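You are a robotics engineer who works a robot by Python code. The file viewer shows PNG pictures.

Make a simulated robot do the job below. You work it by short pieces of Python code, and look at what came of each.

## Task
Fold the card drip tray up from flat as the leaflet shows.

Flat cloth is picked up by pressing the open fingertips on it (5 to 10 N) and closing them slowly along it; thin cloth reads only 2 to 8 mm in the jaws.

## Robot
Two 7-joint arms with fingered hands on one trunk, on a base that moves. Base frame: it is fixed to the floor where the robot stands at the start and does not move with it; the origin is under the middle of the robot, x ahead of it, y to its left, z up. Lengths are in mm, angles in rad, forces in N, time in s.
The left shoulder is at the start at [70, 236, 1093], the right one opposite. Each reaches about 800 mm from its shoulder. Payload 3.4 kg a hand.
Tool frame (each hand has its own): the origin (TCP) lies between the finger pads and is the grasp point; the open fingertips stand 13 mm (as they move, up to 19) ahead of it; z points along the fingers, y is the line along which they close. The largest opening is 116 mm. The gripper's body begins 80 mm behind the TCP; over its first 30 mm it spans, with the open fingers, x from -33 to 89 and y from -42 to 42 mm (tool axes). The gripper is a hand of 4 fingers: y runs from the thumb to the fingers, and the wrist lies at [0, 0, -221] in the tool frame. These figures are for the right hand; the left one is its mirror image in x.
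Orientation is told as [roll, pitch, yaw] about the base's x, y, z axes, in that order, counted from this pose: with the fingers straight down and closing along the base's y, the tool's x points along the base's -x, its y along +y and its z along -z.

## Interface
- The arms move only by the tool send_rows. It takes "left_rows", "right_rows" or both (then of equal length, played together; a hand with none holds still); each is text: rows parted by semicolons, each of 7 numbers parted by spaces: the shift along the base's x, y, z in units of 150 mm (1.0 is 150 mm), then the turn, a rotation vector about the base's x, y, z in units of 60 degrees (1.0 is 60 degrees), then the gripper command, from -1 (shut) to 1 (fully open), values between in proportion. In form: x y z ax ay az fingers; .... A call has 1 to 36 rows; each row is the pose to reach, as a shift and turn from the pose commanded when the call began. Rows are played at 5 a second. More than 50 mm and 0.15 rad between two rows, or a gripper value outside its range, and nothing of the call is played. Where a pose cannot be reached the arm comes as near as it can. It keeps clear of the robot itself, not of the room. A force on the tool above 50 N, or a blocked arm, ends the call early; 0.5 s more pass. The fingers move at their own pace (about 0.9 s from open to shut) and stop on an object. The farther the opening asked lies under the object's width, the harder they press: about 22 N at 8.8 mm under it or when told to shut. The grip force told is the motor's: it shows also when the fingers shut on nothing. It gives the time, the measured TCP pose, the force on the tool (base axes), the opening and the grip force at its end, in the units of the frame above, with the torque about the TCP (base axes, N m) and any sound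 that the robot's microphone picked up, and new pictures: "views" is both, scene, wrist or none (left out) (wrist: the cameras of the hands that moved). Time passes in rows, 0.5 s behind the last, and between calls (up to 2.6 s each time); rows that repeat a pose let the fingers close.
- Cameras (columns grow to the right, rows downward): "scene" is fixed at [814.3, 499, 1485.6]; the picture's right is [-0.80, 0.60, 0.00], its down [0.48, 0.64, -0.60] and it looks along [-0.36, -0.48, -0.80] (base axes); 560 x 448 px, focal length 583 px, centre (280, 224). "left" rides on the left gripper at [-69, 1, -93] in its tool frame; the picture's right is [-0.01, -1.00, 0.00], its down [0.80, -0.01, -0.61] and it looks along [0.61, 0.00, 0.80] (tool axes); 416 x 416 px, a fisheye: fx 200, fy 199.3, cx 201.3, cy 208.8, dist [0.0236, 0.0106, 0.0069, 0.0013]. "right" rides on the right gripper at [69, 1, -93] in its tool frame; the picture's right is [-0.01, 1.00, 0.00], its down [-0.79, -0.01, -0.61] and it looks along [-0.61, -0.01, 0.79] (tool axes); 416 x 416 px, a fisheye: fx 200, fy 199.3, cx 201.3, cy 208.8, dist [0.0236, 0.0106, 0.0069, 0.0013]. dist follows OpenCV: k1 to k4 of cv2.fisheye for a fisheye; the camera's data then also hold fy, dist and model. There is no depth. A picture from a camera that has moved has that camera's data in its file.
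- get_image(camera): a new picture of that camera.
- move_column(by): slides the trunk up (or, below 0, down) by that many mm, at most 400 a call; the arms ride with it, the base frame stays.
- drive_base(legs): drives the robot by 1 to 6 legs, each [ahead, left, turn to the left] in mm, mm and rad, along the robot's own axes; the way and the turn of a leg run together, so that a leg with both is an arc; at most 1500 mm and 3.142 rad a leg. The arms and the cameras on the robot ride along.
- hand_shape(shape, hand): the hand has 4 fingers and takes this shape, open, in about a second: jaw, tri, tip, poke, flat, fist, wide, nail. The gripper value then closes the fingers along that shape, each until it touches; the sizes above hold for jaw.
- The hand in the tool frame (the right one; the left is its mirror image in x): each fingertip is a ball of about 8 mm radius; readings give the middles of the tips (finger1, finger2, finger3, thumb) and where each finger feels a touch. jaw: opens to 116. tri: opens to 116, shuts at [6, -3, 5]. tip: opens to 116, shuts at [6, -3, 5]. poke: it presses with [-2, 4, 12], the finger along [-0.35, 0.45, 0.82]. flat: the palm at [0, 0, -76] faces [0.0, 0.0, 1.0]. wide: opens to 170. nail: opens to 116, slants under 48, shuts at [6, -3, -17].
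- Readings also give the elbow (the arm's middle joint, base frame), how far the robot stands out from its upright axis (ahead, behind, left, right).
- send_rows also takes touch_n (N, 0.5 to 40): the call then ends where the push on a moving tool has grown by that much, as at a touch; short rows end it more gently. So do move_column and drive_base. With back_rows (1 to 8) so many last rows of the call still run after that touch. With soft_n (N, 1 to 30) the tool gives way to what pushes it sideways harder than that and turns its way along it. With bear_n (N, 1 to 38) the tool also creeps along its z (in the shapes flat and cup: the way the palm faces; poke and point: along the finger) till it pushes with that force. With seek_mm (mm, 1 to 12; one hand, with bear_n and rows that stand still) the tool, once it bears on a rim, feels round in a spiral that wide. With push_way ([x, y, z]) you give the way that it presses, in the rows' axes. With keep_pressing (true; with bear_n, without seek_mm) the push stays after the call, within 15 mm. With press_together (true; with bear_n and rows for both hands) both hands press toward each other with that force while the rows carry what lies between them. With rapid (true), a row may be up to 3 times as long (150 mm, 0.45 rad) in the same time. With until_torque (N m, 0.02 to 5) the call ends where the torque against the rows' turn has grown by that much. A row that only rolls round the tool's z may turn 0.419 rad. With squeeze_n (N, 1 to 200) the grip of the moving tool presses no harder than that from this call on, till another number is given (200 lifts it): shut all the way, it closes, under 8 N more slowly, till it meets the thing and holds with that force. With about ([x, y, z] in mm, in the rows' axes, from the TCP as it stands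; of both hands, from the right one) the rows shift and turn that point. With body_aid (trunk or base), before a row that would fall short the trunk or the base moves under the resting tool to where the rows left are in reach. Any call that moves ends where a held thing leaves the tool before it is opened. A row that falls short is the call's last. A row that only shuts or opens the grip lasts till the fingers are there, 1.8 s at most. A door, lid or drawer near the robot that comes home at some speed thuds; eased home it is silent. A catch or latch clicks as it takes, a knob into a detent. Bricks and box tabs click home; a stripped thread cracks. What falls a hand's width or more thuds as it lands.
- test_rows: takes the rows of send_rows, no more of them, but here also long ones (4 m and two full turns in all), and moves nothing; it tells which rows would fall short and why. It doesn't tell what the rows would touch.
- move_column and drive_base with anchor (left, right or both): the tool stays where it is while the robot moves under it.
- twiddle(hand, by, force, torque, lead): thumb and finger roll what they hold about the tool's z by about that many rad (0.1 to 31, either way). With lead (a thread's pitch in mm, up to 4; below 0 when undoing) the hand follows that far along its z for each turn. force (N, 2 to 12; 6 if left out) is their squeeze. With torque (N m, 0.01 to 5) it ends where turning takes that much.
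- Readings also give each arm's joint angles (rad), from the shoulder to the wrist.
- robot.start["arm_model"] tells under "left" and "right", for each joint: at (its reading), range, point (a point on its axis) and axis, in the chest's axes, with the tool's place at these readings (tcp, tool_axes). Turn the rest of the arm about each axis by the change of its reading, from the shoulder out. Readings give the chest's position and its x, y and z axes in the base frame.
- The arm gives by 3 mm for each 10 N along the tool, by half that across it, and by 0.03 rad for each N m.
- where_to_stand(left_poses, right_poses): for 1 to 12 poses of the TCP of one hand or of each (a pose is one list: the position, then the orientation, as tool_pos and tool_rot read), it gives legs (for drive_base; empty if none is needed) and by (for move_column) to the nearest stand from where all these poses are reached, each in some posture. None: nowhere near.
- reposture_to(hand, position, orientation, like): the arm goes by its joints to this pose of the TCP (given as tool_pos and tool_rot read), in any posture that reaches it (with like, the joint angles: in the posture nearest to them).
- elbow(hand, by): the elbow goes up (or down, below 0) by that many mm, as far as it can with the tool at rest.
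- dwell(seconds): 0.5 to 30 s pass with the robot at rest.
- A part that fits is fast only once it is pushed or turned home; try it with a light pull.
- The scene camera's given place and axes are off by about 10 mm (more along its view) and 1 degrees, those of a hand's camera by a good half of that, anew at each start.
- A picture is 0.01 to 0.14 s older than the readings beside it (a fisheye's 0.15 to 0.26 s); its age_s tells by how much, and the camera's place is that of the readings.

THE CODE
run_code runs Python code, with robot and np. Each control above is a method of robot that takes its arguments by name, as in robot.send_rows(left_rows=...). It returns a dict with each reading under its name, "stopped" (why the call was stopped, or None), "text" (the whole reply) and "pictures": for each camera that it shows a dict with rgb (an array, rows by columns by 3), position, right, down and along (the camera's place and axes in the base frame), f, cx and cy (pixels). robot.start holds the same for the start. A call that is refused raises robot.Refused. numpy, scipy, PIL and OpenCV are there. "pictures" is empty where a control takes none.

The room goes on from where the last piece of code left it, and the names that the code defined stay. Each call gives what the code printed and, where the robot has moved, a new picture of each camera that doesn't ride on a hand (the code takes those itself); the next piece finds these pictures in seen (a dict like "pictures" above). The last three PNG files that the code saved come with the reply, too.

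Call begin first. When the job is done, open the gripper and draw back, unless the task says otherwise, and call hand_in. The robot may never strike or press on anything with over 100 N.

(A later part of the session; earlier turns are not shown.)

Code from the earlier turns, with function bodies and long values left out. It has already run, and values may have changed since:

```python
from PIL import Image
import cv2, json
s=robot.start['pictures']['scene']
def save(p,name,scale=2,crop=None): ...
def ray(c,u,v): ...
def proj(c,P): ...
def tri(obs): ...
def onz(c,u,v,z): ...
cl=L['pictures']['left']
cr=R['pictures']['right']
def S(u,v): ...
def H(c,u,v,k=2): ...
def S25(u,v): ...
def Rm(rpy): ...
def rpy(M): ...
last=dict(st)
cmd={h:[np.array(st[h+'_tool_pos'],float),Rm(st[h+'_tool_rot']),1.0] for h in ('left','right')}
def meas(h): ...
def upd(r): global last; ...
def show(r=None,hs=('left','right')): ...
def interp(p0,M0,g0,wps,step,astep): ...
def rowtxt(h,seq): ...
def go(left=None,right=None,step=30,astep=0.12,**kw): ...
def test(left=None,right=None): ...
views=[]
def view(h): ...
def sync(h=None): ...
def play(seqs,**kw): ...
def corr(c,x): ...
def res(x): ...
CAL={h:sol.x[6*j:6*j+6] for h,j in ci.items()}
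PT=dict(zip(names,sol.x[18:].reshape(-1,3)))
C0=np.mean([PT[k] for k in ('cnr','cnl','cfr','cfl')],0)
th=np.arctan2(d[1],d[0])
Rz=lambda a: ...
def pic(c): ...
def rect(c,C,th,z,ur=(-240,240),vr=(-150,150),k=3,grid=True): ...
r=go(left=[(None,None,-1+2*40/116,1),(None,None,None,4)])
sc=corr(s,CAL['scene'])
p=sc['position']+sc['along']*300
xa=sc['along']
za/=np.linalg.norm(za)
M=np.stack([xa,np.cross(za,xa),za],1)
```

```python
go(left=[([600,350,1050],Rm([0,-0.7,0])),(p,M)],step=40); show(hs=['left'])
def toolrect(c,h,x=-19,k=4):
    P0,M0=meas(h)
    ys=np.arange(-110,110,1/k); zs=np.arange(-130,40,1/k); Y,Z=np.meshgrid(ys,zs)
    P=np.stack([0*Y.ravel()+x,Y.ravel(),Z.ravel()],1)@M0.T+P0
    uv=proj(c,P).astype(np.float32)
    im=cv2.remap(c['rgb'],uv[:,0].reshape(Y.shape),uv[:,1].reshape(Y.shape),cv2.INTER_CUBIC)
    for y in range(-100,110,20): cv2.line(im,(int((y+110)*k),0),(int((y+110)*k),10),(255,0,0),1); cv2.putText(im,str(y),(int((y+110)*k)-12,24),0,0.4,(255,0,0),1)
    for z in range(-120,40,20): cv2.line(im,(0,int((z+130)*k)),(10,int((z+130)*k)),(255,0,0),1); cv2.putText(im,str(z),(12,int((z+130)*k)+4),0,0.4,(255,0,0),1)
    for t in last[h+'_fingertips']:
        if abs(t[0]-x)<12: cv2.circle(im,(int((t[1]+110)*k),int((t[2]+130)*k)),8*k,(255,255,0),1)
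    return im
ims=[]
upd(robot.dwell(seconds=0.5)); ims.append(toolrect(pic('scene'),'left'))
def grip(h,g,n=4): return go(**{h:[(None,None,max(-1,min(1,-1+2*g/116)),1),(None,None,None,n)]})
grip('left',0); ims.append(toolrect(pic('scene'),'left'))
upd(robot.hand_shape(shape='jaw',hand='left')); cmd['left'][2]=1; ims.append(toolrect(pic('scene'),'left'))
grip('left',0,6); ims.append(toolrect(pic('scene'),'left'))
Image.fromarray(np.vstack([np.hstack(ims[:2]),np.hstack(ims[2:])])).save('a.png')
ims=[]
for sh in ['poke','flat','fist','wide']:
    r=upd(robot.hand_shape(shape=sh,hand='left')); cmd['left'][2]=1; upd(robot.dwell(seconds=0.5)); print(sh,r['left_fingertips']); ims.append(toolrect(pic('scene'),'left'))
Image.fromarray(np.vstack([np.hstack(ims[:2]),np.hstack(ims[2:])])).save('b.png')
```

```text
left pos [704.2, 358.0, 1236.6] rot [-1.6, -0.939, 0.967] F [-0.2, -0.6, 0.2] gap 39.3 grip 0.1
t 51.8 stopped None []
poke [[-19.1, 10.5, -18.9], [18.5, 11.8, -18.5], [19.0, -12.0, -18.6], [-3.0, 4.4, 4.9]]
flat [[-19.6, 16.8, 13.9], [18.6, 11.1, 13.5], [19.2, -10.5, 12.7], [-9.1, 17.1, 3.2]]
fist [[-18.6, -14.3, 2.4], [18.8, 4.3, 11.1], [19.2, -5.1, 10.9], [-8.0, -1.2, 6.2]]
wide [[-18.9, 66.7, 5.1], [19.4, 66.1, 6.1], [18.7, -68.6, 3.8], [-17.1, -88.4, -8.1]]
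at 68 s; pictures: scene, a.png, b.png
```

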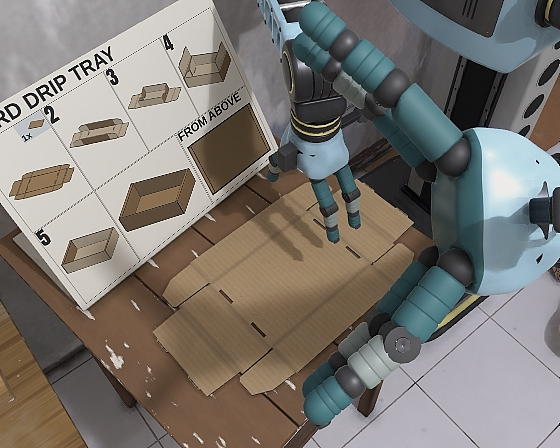

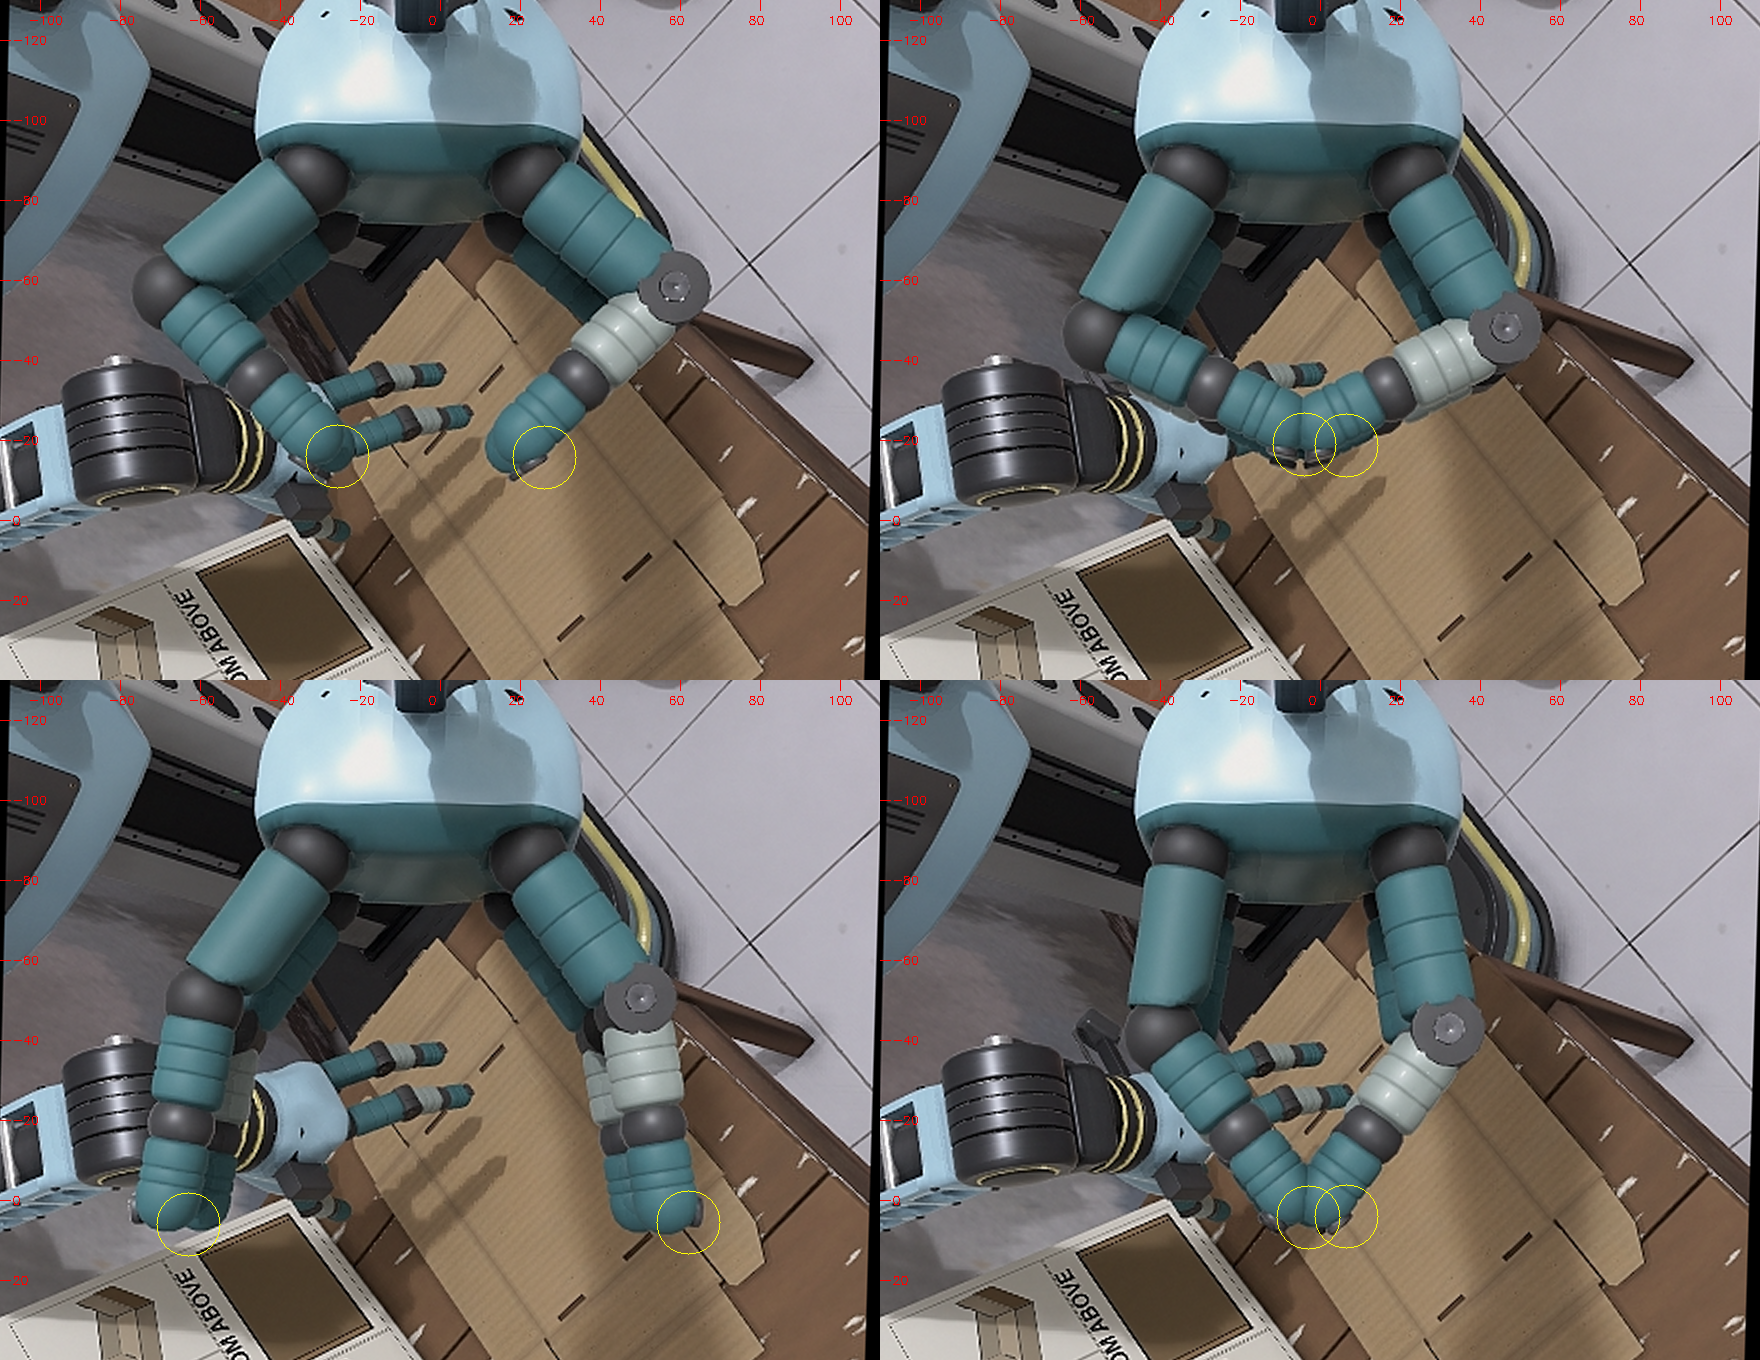

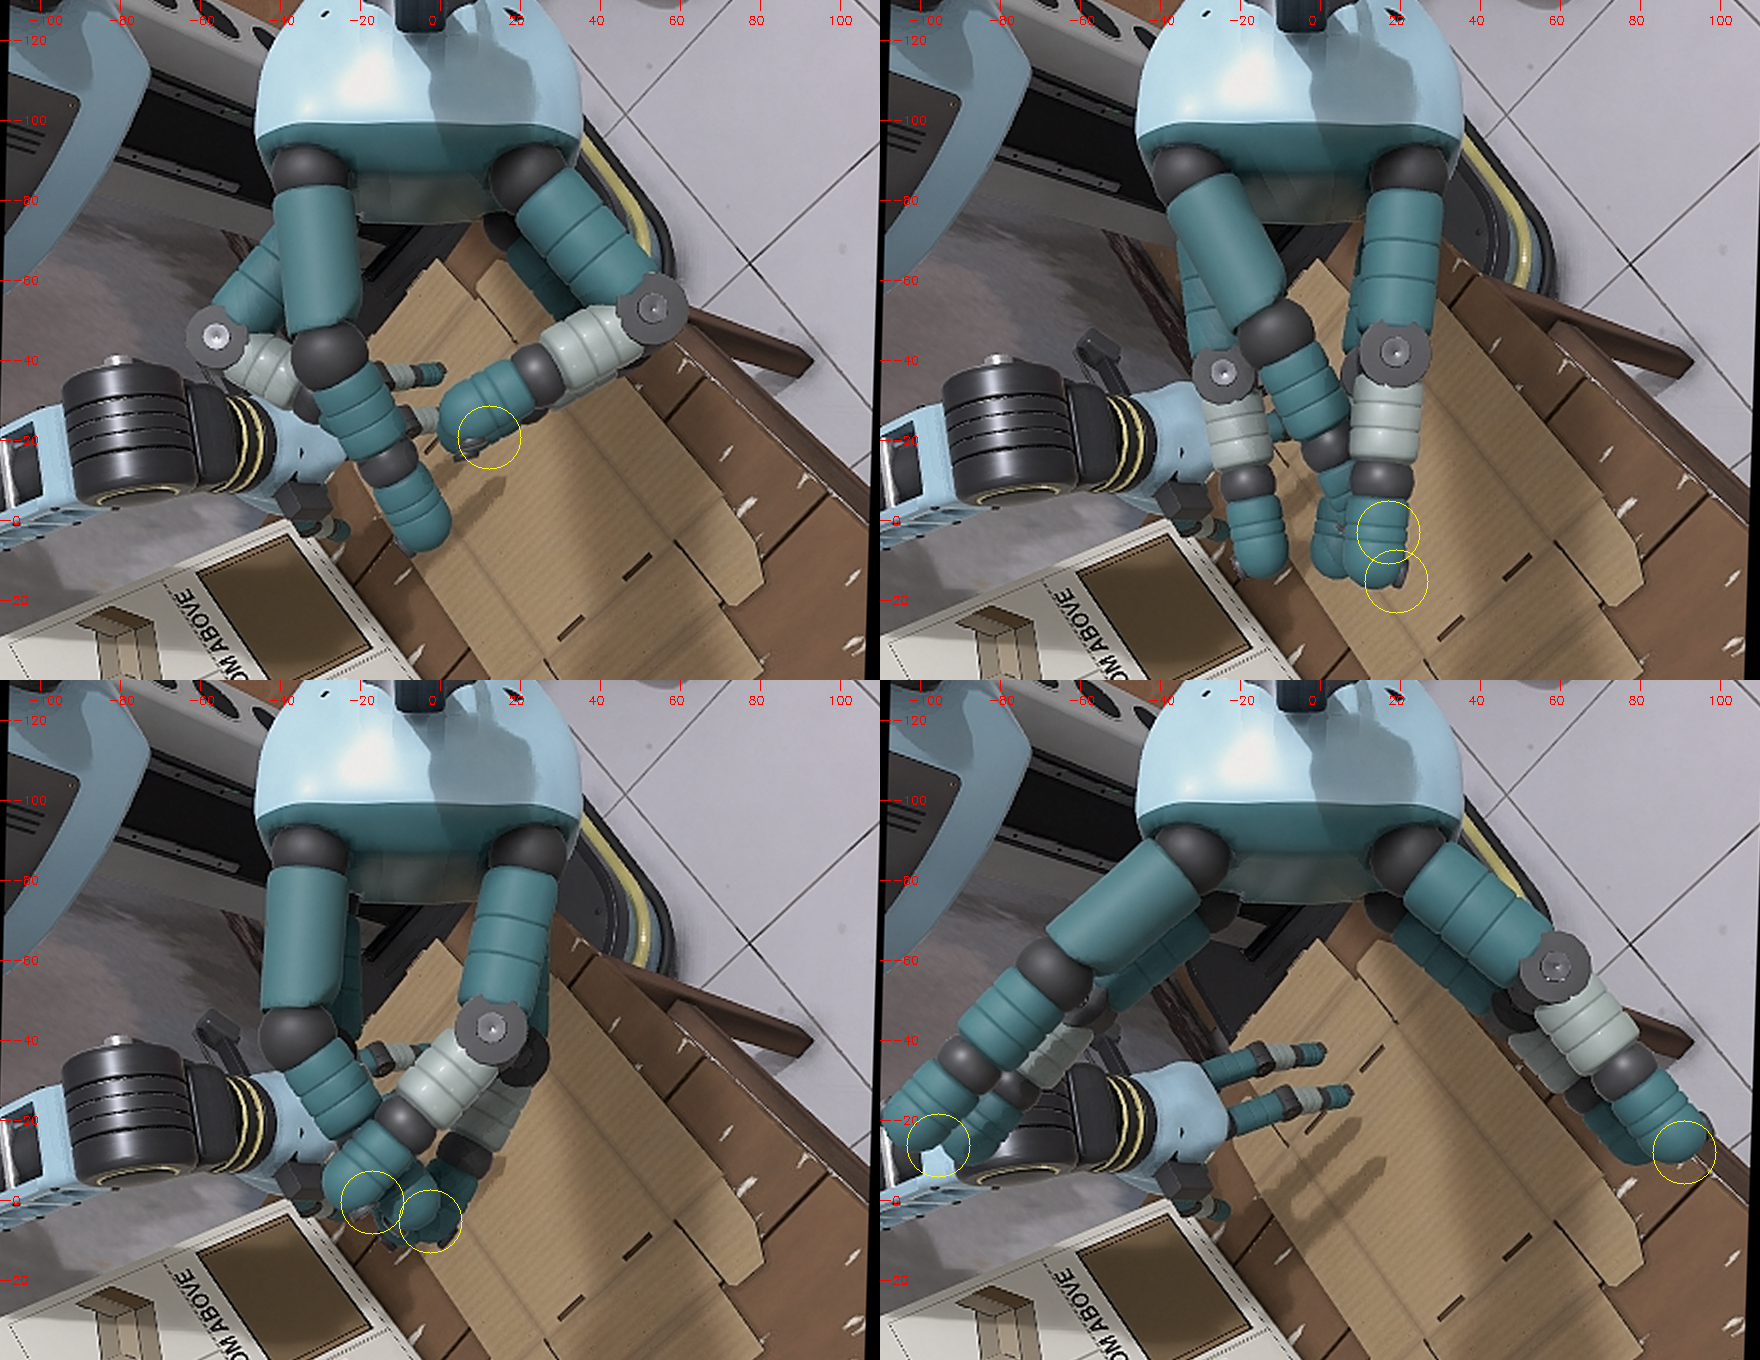

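```python
upd(robot.hand_shape(shape='jaw',hand='left')); cmd['left'][2]=1
go(left=[([600,350,1050],Rm([0,-0.7,0])),([480,330,900],Rm([0,0,0]))],step=40); show()
e=PT['LB2']-PT['LB1']; e[2]=0; e/=np.linalg.norm(e)
crc=corr(cr,CAL['right']); clc=corr(cl,CAL['left'])
for (u,v),B in (((5,410),PT['LB1']),((303,693),PT['LB2'])):
    p,d=ray(*H(crc,u,v)); t=((B-p)@e)/(d@e); print('leaf top',p+t*d)
print('base front',[np.round(onz(*H(crc,u,v),150)) for u,v in ((300,60),(345,92),(415,97),(490,92),(528,60))])
print('stool',[np.round(onz(*H(clc,u,v),0)) for u,v in ((268,195),(298,272))],[np.round(onz(*H(clc,u,v),230)) for u,v in ((157,250),(232,213),(265,295),(190,320))])
print('cloth',[np.round(onz(*H(clc,u,v),0)) for u,v in ((440,455),(370,385),(287,455),(400,484),(320,378),(265,400))])
print('legs',[np.round(onz(sc,u,v,0)) for u,v in ((365,414),(130,404))])
```

```text
left pos [478.4, 329.2, 899.4] rot [-0.004, -0.006, 0.005] F [0.4, 0.6, -0.1] gap 115.8 grip 0.0
right pos [479.9, 121.6, 850.6] rot [-0.004, 0.005, -0.001] F [0.0, -0.2, 0.9] gap 115.7 grip 0.1
t 72.7 stopped None []
leaf top [ 418.37414645 -218.84388435  981.99863626]
leaf top [ 830.26026037 -146.42767836  982.16961291]
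base front [array([ 123., -240.,  150.]), array([ 204., -147.,  150.]), array([220.,  -1., 150.]), array([202., 157., 150.]), array([121., 237., 150.])]
stool [array([429., 665.,   0.]), array([208., 606.,   0.])] [array([362., 877., 230.]), array([419., 674., 230.]), array([226., 626., 230.]), array([178., 833., 230.])]
cloth [array([-469.,  183.,    0.]), array([-167.,  421.,    0.]), array([-473.,  748.,    0.]), array([-623.,  328.,    0.]), array([-139.,  579.,    0.]), array([-222.,  780.,    0.])]
legs [array([376., 230.,   0.]), array([ 836., -161.,    0.])]
at 73 s; pictures: scene
```

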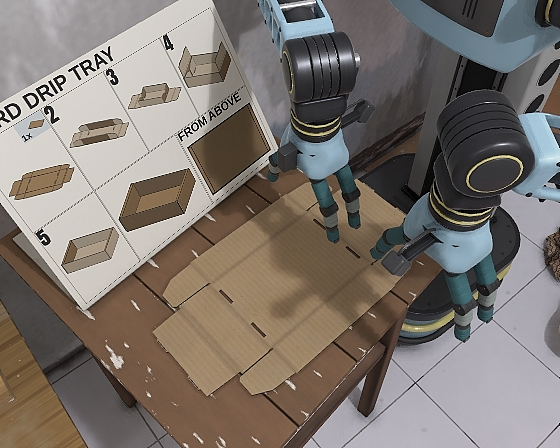

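```python
print(last['right_elbow'],last['left_elbow'],last['chest position'])
r=upd(robot.drive_base(legs=[[45,0,0],[0,100,0]])); sync(); show(); print(r['robot x, y, heading'],r['right_elbow'],r['left_elbow'],r['chest position'])
p=pic('right'); 
def overlay(c,pts,k=2.5,col=(255,0,0)):
    im=np.array(Image.fromarray(c['rgb']).resize((int(c['rgb'].shape[1]*k),int(c['rgb'].shape[0]*k)),Image.LANCZOS))
    for u,v in proj(c,np.array(pts)): cv2.circle(im,(int((u+.5)*k),int((v+.5)*k)),3,col,1)
    return Image.fromarray(im)
overlay(p,list(PT.values())).save('a.png')
```

```text
[327.1, -146.2, 1054.8] [219.6, 468.1, 1029.3] [3.1, 0.9, 1029.4]
left pos [525.7, 432.7, 899.5] rot [-0.002, -0.004, 0.002] F [-0.8, -0.6, 0.0] gap 115.8 grip 0.1
right pos [524.3, 224.7, 851.9] rot [-0.006, 0.006, -0.001] F [-0.9, 0.5, -0.4] gap 115.7 grip 0.1
t 74.9 stopped None []
[46.4, 98.7, 0.0] [373.9, -41.9, 1055.3] [268.3, 566.4, 1025.7] [48.6, 105.0, 1029.2]
at 75 s; pictures: scene, a.png
```

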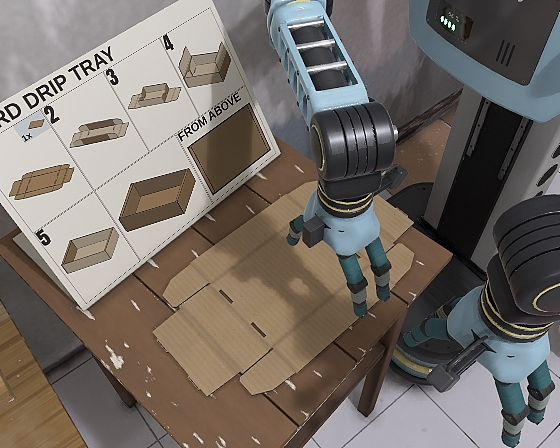

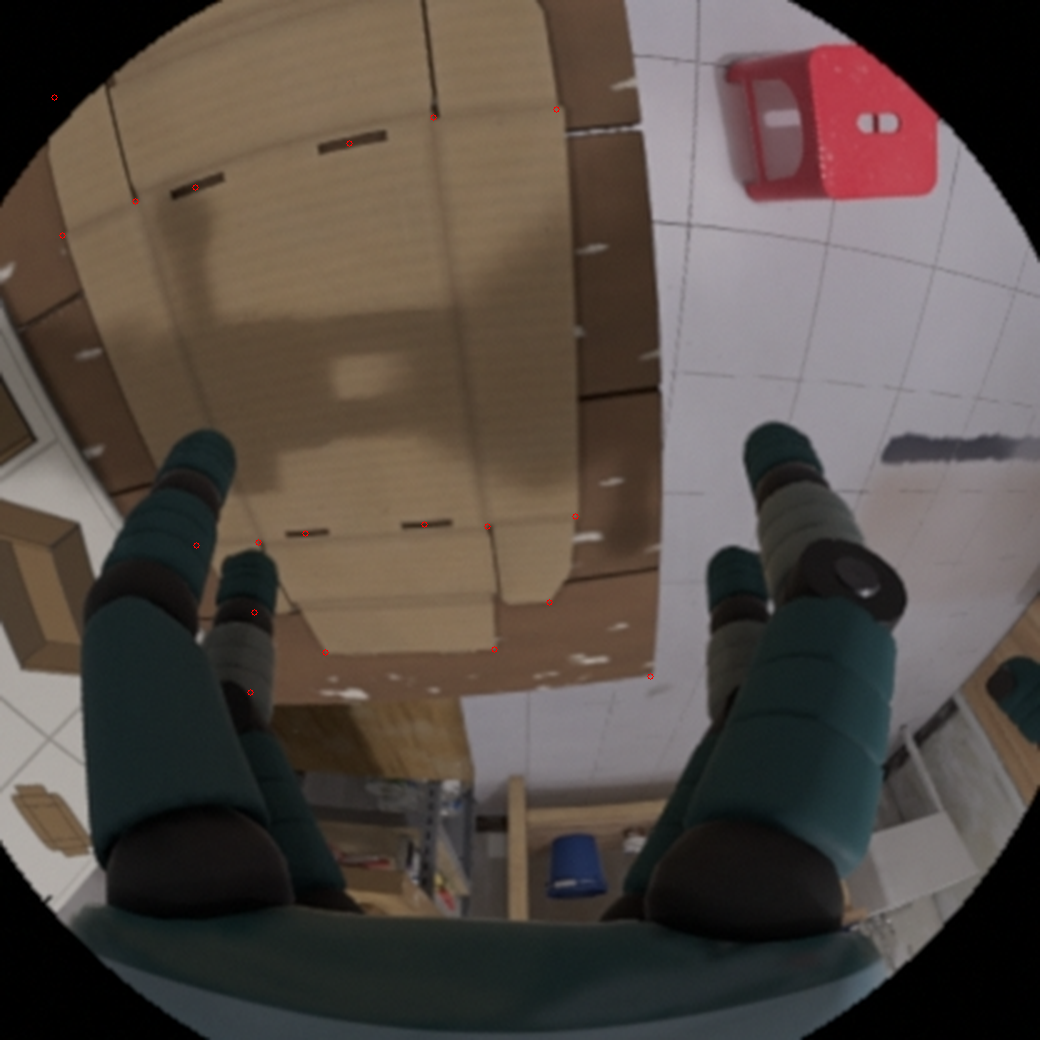

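```python
Z0=721.5
card=dict(C=C0[:2].copy(),th=th)
def CW(u,v,h=0): return Rz(card['th'])@np.array([u,v,0.])+[card['C'][0],card['C'][1],Z0+h]
def WC(P): return Rz(-card['th'])@(np.array(P,float)-[card['C'][0],card['C'][1],Z0])
def CM(roll=0,pitch=0,yaw=0): return Rz(card['th'])@Rm(np.radians([roll,pitch,yaw]))
def G(g): return max(-1,min(1,-1+2*g/116))
def at(Pc,M,tp,g=None,n=1):
    "waypoint: tool point tp at card point Pc"
    return (CW(*Pc)-M@np.array(tp,float),M,g,n)
def tips(h):
    p,M=meas(h); return np.round([WC(p+M@np.array(t)) for t in last[h+'_fingertips']],1)
def st_(hs=('left','right')):
    for h in hs:
        print(h,'tcp',np.round(WC(last[h+'_tool_pos']),1),'F',np.round(Rz(-card['th'])@last[h+'_contact_force'],1),'gap',last[h+'_finger_gap'],'tips',tips(h).tolist(),'touch',[None if t is None else np.round(WC(meas(h)[0]+meas(h)[1]@np.array(t))).tolist() for t in last.get(h+'_touch',[])] if h+'_touch' in last else None,'elbow',last[h+'_elbow'])
    print('t',last['time_s'],[l for l in last['text'].split('\n') if any(w in l.lower() for w in ('sound','click','heard','micro'))])
MH=CM(roll=12)
go(right=[at((-55,0,60),MH,(0,-18,5),G(20))])
go(right=[at((-55,0,14),MH,(0,-18,5),G(20),4)]); st_(['right'])
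go(right=[at((-55,0,4),MH,(0,-18,5),G(20),5),(None,None,None,3)]); st_(['right'])
upd(robot.hand_shape(shape='nail',hand='left')); cmd['left'][2]=1
ML=CM(roll=-15)
go(left=[at((35,134,70),ML,(0,26,-16),G(40))]); st_()
save(pic('right'),'a.png',2.5)
```

```text
right tcp [-55.8  16.1  21.9] F [-0.2  0.3  0.1] gap 19.3 tips [[-74.7, 35.2, 20.5], [-36.9, 35.0, 21.1], [-36.5, 0.0, 12.4], [-74.8, -0.4, 12.9]] touch None elbow [382.2, -191.5, 991.3]
t 77.5 []
right tcp [-55.2  14.9  16.4] F [-1.6 -2.2 10.2] gap 19.8 tips [[-74.1, 34.0, 14.9], [-36.3, 33.7, 15.4], [-36.1, -1.2, 9.6], [-74.1, -0.4, 9.2]] touch [None, None, [-37.0, -0.0, -0.0], [-73.0, 0.0, -0.0]] elbow [382.0, -185.5, 986.8]
t 79.4 []
left tcp [ 35.6 103.7  63.7] F [ 0.6 -0.2  0.5] gap 39.8 tips [[54.0, 132.5, 72.3], [17.1, 132.3, 72.7], [16.9, 83.9, 85.0], [54.2, 81.4, 85.8]] touch None elbow [328.0, 501.7, 969.5]
right tcp [-55.7  16.6  16.9] F [-1.4  0.7 13.5] gap 20.7 tips [[-74.6, 35.7, 15.4], [-36.8, 35.5, 16.0], [-36.5, 0.1, 8.2], [-75.1, 0.8, 9.3]] touch [None, None, [-38.0, 0.0, -2.0], [-75.0, -0.0, -1.0]] elbow [382.0, -185.5, 986.8]
t 83.0 []
at 83 s; pictures: scene, a.png
```

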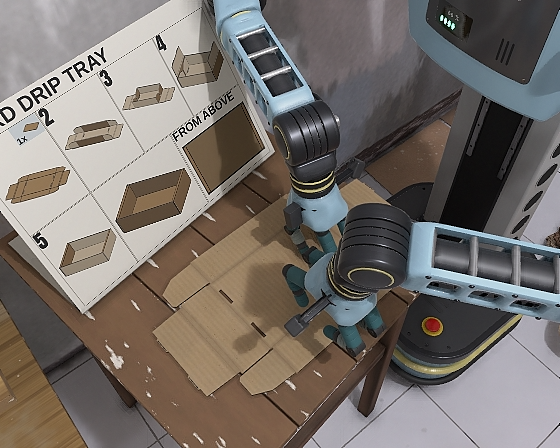

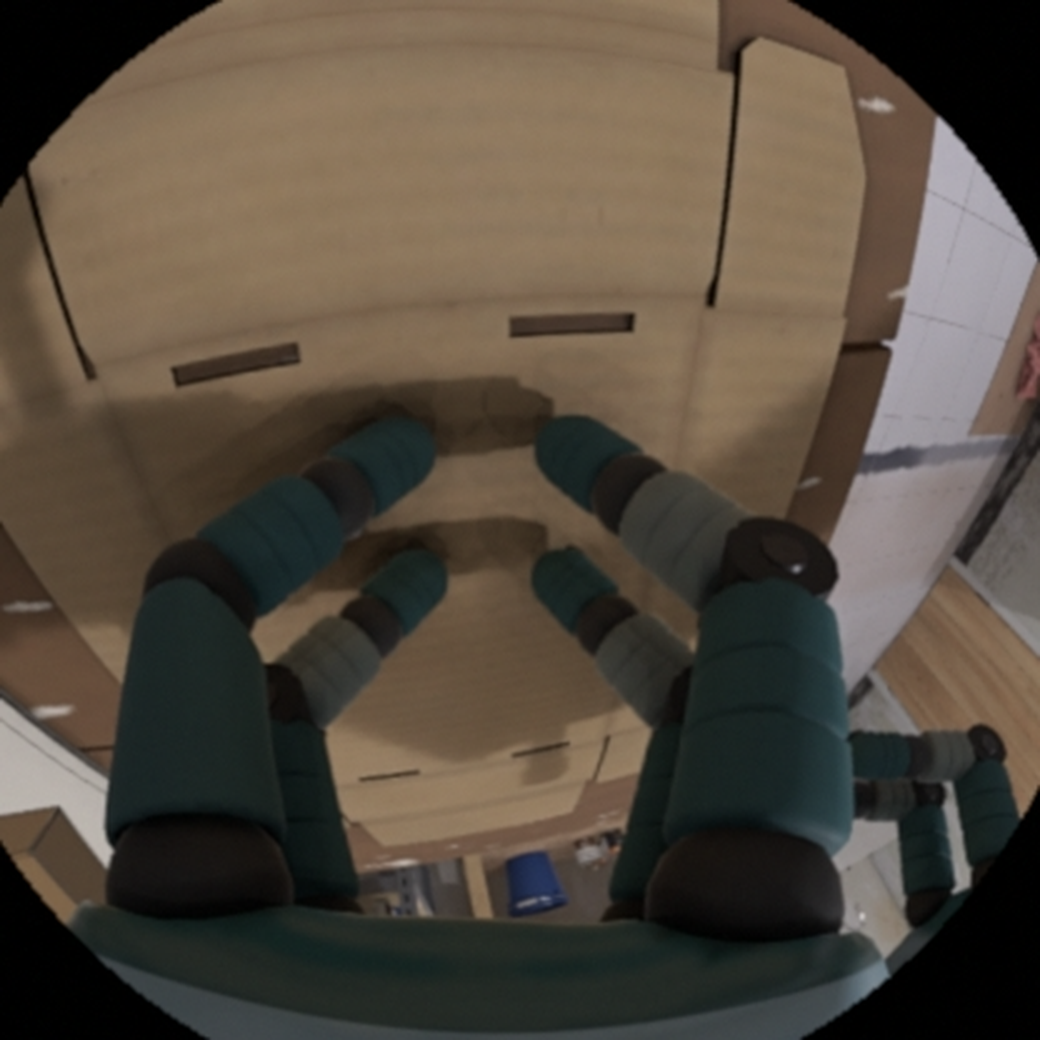

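```python
r=upd(robot.elbow(hand='right',by=100)); print(r['text'][-300:]); st_(); print(r['right_joint angles'])
p=pic('scene'); save(p,'a.png',2.5)
```

```text
, 0.89, 2.773]
right_elbow: [385.8, -155.2, 1092.0]
trunk travel left (down, up): [-537.0, 403.0]
robot x, y, heading: [46.4, 98.7, 0.0]
stands out: [605.0, 263.0, 475.0, 325.0]
chest position: [46.9, 103.4, 1030.4]
chest axes: [[1.0, -0.0008, -0.0014], [0.0008, 1.0, -0.0007], [0.0014, 0.0007, 1.0]]
left tcp [ 36.3 103.8  63.2] F [-0.1 -0.1 -1.1] gap 40.1 tips [[55.6, 133.3, 71.9], [17.0, 133.0, 71.4], [16.7, 83.1, 85.2], [54.9, 81.5, 85.3]] touch None elbow [327.6, 504.5, 972.8]
right tcp [-55.8  16.6  17.1] F [-3.4  0.6 14.3] gap 19.6 tips [[-74.8, 35.7, 15.6], [-37.0, 35.5, 16.0], [-36.5, 0.1, 8.4], [-73.7, 0.5, 8.4]] touch [None, None, [-38.0, -1.0, -1.0], [-76.0, 0.0, -1.0]] elbow [385.8, -155.2, 1092.0]
t 84.3 []
[1.843, 0.175, -2.103, 1.639, -1.22, 0.89, 2.773]
at 84 s; pictures: scene, a.png
```

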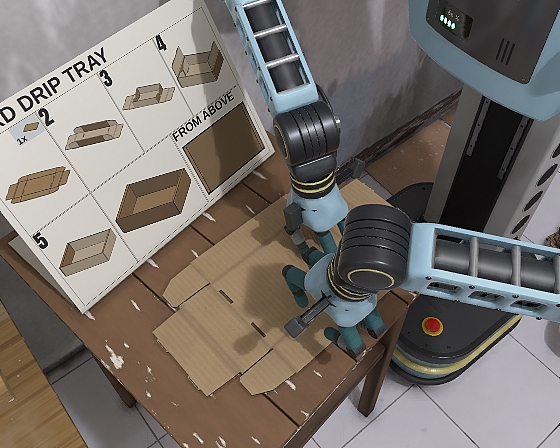

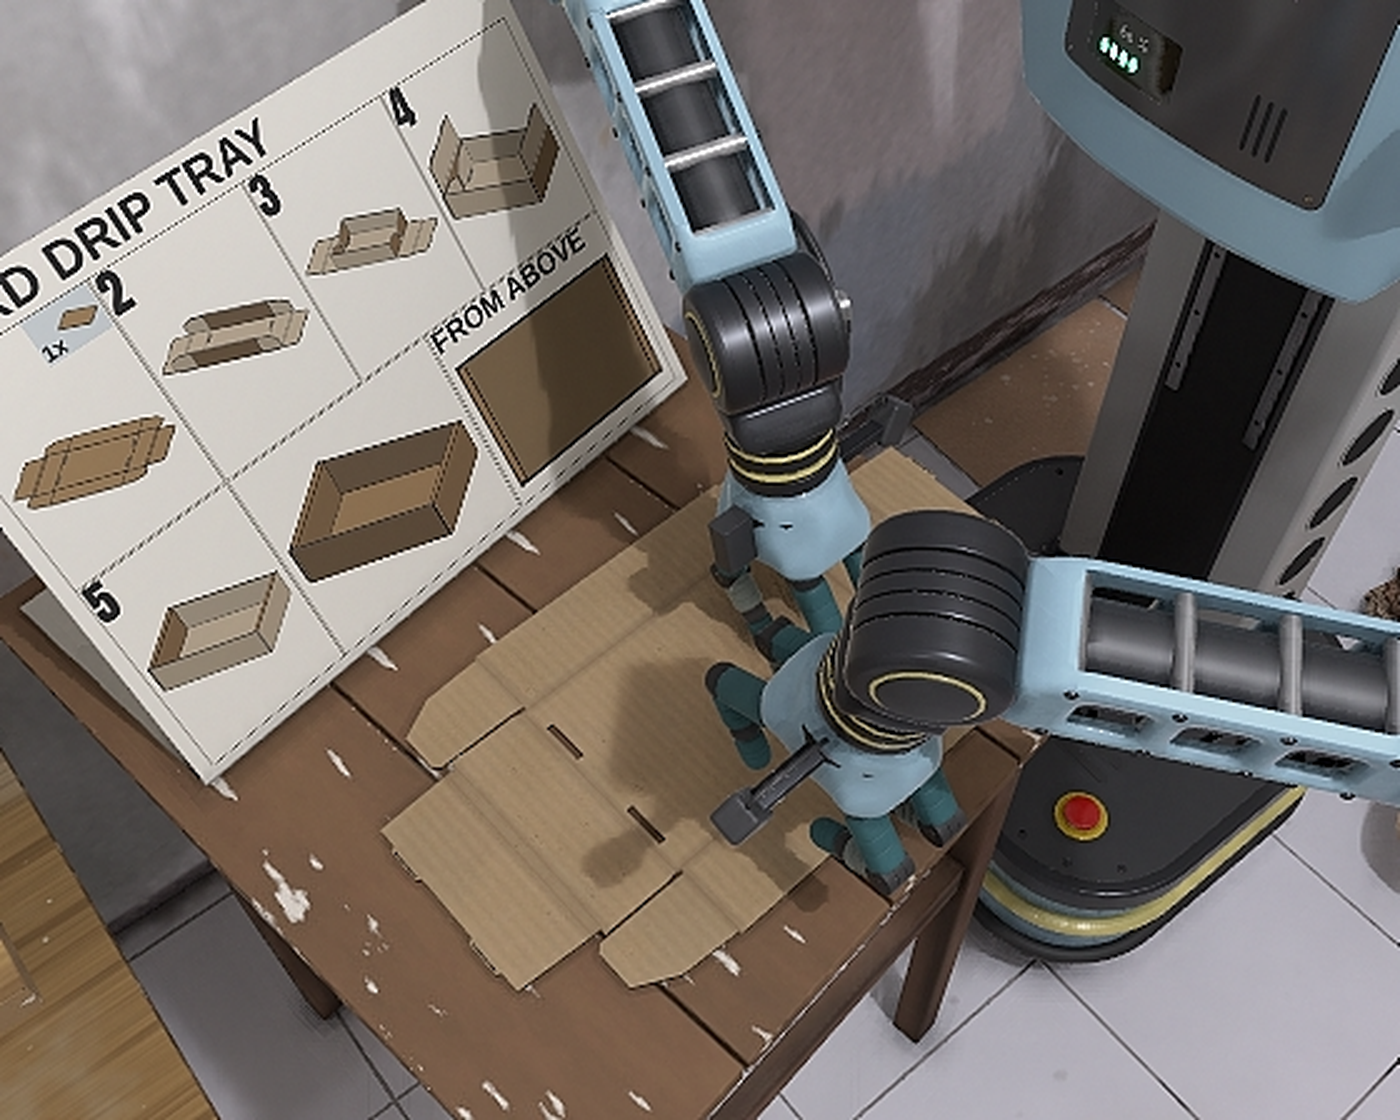

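```python
TPN=(0,26,-16)
go(left=[at((35,134,18),ML,TPN,None,3)]); st_(['left'])
for h in [12,10,9,8,7,6,5,4]:
    go(left=[at((35,134,h),ML,TPN,None,1),(None,None,None,2)]); st_(['left'])
    if last['left_contact_force'][2]>2.5: break
save(pic('left'),'a.png',2.5)
```

```text
left tcp [ 34.7 102.6  10.9] F [ 0.7 -0.4 -0.1] gap 40.1 tips [[54.0, 132.1, 19.6], [15.4, 131.8, 19.1], [15.1, 81.9, 32.9], [53.3, 80.3, 33.0]] touch None elbow [322.1, 500.8, 949.0]
t 85.4 []
left tcp [ 34.1 103.3   4.2] F [ 0.5 -0.6  0.1] gap 40.1 tips [[53.5, 132.8, 12.9], [14.9, 132.5, 12.4], [14.6, 82.5, 26.2], [52.8, 81.0, 26.3]] touch None elbow [320.7, 498.6, 946.7]
t 86.3 []
left tcp [ 35.3 102.6   1.7] F [0.  0.6 0.2] gap 40.1 tips [[54.6, 132.1, 10.4], [16.0, 131.8, 9.9], [15.7, 81.8, 23.7], [53.9, 80.3, 23.8]] touch None elbow [321.8, 500.4, 948.9]
t 87.0 []
left tcp [ 36.2 102.    0. ] F [ 0.4 -0.1  0.3] gap 40.1 tips [[55.6, 131.5, 8.7], [17.0, 131.2, 8.2], [16.7, 81.3, 22.0], [54.9, 79.7, 22.1]] touch None elbow [318.6, 499.9, 946.3]
t 87.7 []
left tcp [ 36.2 102.    0. ] F [ 0.2 -0.2  0.1] gap 40.1 tips [[55.6, 131.5, 8.7], [17.0, 131.2, 8.2], [16.7, 81.3, 22.0], [54.9, 79.7, 22.1]] touch None elbow [318.6, 499.9, 946.3]
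t 88.4 []
left tcp [ 35.5 103.4  -2.1] F [ 0.2 -0.3 -1. ] gap 40.1 tips [[54.9, 132.9, 6.6], [16.3, 132.6, 6.1], [16.0, 82.6, 19.9], [54.2, 81.1, 20.0]] touch None elbow [318.6, 499.9, 946.3]
t 89.1 []
left tcp [ 34.6 102.7  -2. ] F [-0.9  0.6  0.4] gap 40.1 tips [[53.9, 132.1, 6.7], [15.3, 131.8, 6.2], [15.0, 81.9, 20.0], [53.2, 80.3, 20.1]] touch None elbow [321.5, 500.6, 947.7]
t 89.8 []
left tcp [ 34.5 103.9  -1.6] F [0.7 0.5 0.9] gap 40.1 tips [[53.8, 133.3, 7.1], [15.2, 133.0, 6.6], [14.9, 83.1, 20.4], [53.1, 81.5, 20.5]] touch None elbow [321.5, 500.6, 947.7]
t 90.5 []
left tcp [ 33.4 103.3  -3.7] F [1.4 0.1 0.8] gap 39.8 tips [[52.8, 132.8, 5.0], [14.2, 132.5, 4.5], [13.9, 82.6, 18.3], [52.1, 81.0, 18.4]] touch [[51.0, 129.0, -4.0], [12.0, 129.0, -3.0], None, None] elbow [320.9, 499.0, 948.0]
t 91.3 []
at 91 s; pictures: scene, a.png
```

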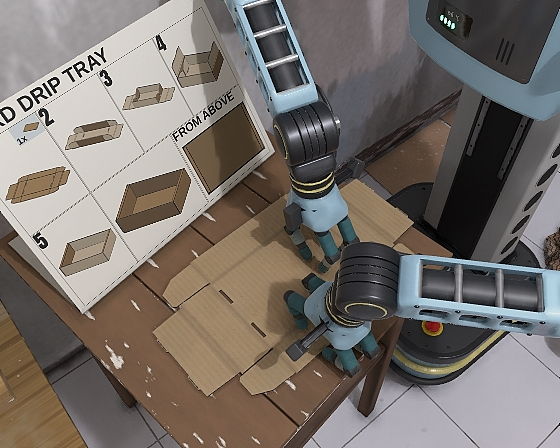

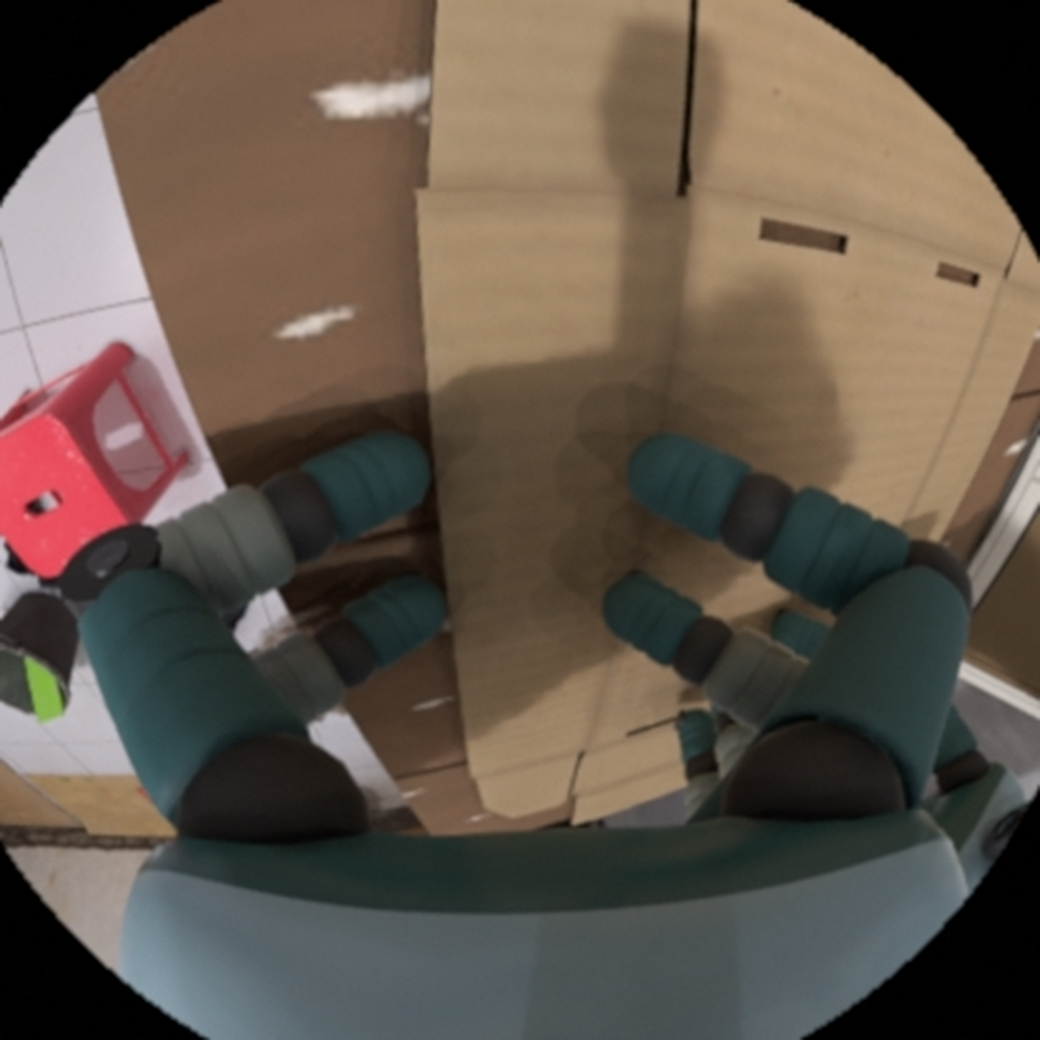

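```python
for v in [130,126,124,122,120,118,116]:
    go(left=[at((35,v,3),ML,TPN,None,2),(None,None,None,2)]); st_(['left'])
    if abs(last['left_contact_force'][1])>7: break
save(pic('left'),'a.png',2.5)
```

```text
left tcp [ 34.6 101.5  -2.5] F [-0.7  2.1  4.5] gap 39.8 tips [[53.9, 131.0, 6.3], [15.3, 130.6, 5.8], [15.1, 80.6, 19.4], [53.3, 79.2, 19.6]] touch [[52.0, 127.0, -2.0], [14.0, 127.0, -2.0], None, None] elbow [324.1, 498.3, 946.3]
t 92.4 []
left tcp [34.7 98.1 -3.3] F [0.1 6.4 7.3] gap 40.2 tips [[53.4, 128.1, 6.0], [15.8, 128.0, 5.2], [15.2, 77.1, 18.5], [53.4, 75.6, 18.6]] touch [[53.0, 124.0, -3.0], [17.0, 124.0, -3.0], None, None] elbow [327.5, 495.0, 945.5]
t 93.4 []
left tcp [36.3 96.4 -1.4] F [-0.1  8.2  7.9] gap 40.5 tips [[55.6, 126.2, 6.3], [16.9, 126.2, 6.5], [16.8, 75.4, 20.4], [55.0, 73.9, 20.5]] touch [[55.0, 123.0, -1.0], [18.0, 122.0, -0.0], None, None] elbow [328.5, 493.6, 944.3]
t 94.3 []
at 94 s; pictures: scene, a.png
```

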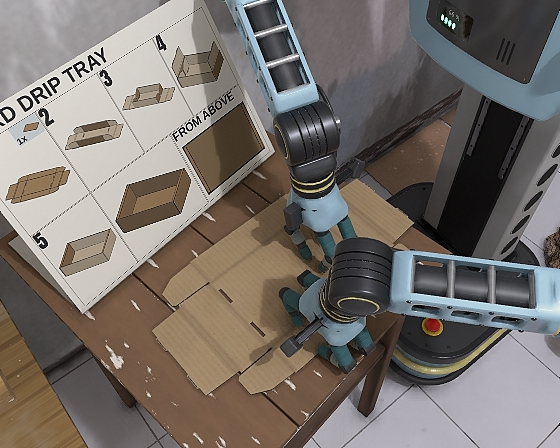

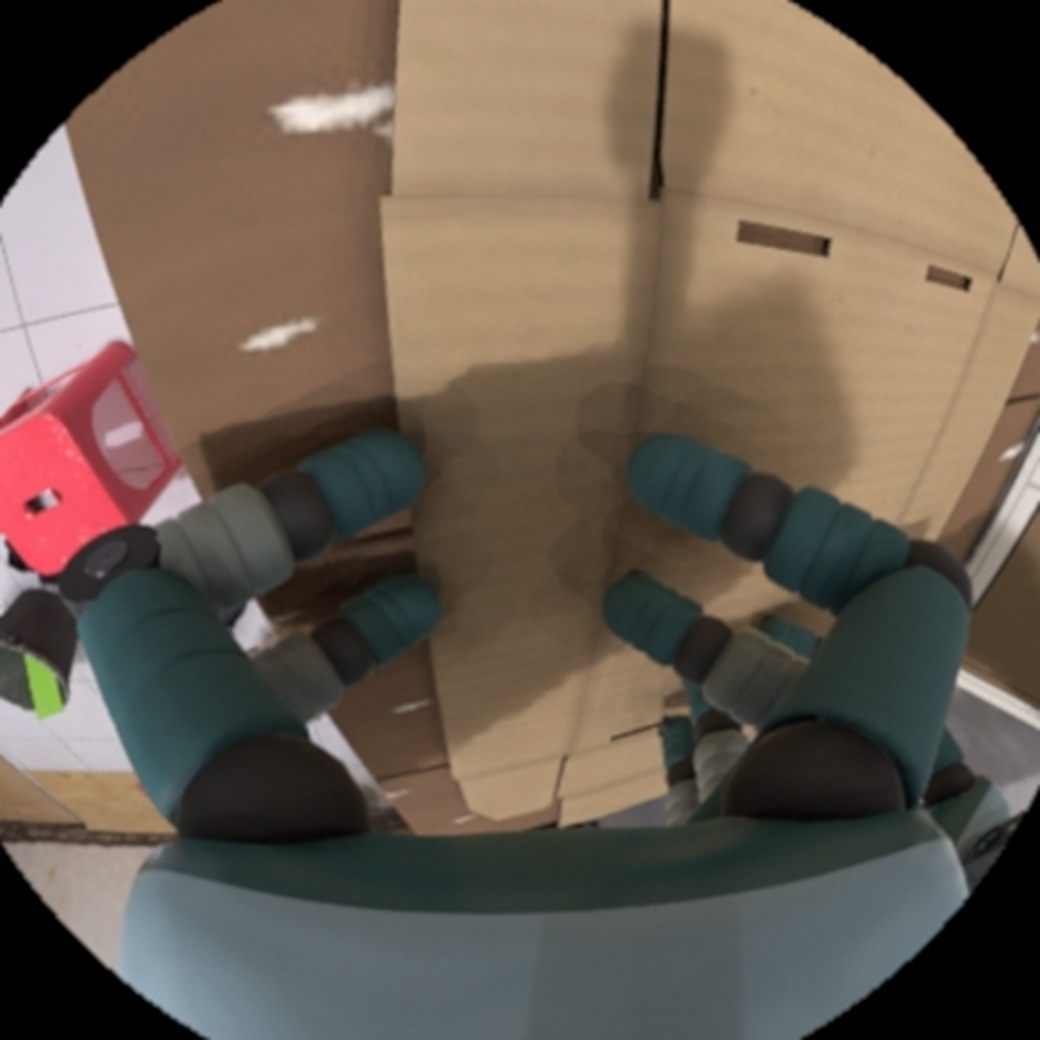

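```python
for v,h in [(123.5,6),(123,9),(122.5,12),(122,16)]:
    go(left=[at((35,v,h),ML,TPN,None,2),(None,None,None,2)]); st_(['left'])
save(pic('left'),'a.png',2.5); save(pic('right'),'b.png',2.5)
```

```text
left tcp [35.1 96.5 -2.9] F [1.6 5.  3.1] gap 40.0 tips [[54.0, 126.3, 5.6], [15.8, 126.3, 4.9], [15.5, 75.6, 18.9], [53.7, 74.0, 19.1]] touch [[52.0, 122.0, -2.0], [15.0, 124.0, -3.0], None, None] elbow [328.5, 493.6, 944.3]
t 95.5 []
left tcp [35.8 94.3  0.2] F [ 0.5  2.7 -0.1] gap 40.0 tips [[55.1, 124.0, 9.2], [17.3, 124.1, 9.4], [16.3, 73.5, 22.2], [54.5, 71.9, 22.3]] touch [None, [13.0, 121.0, 1.0], None, None] elbow [325.6, 493.0, 948.1]
t 96.9 []
left tcp [34.2 93.9  3.9] F [-0.  -0.4  0.1] gap 39.9 tips [[53.4, 123.6, 12.8], [15.6, 122.6, 12.1], [14.7, 73.1, 25.9], [52.9, 71.6, 26.0]] touch None elbow [328.1, 496.0, 945.3]
t 98.4 []
left tcp [35.9 92.6  7.9] F [ 0.2  0.9 -0.5] gap 39.9 tips [[55.1, 122.4, 16.8], [17.3, 121.4, 16.0], [16.4, 71.9, 29.9], [54.6, 70.4, 30.1]] touch None elbow [326.5, 491.9, 953.0]
t 99.6 []
at 100 s; pictures: scene, a.png, b.png
```

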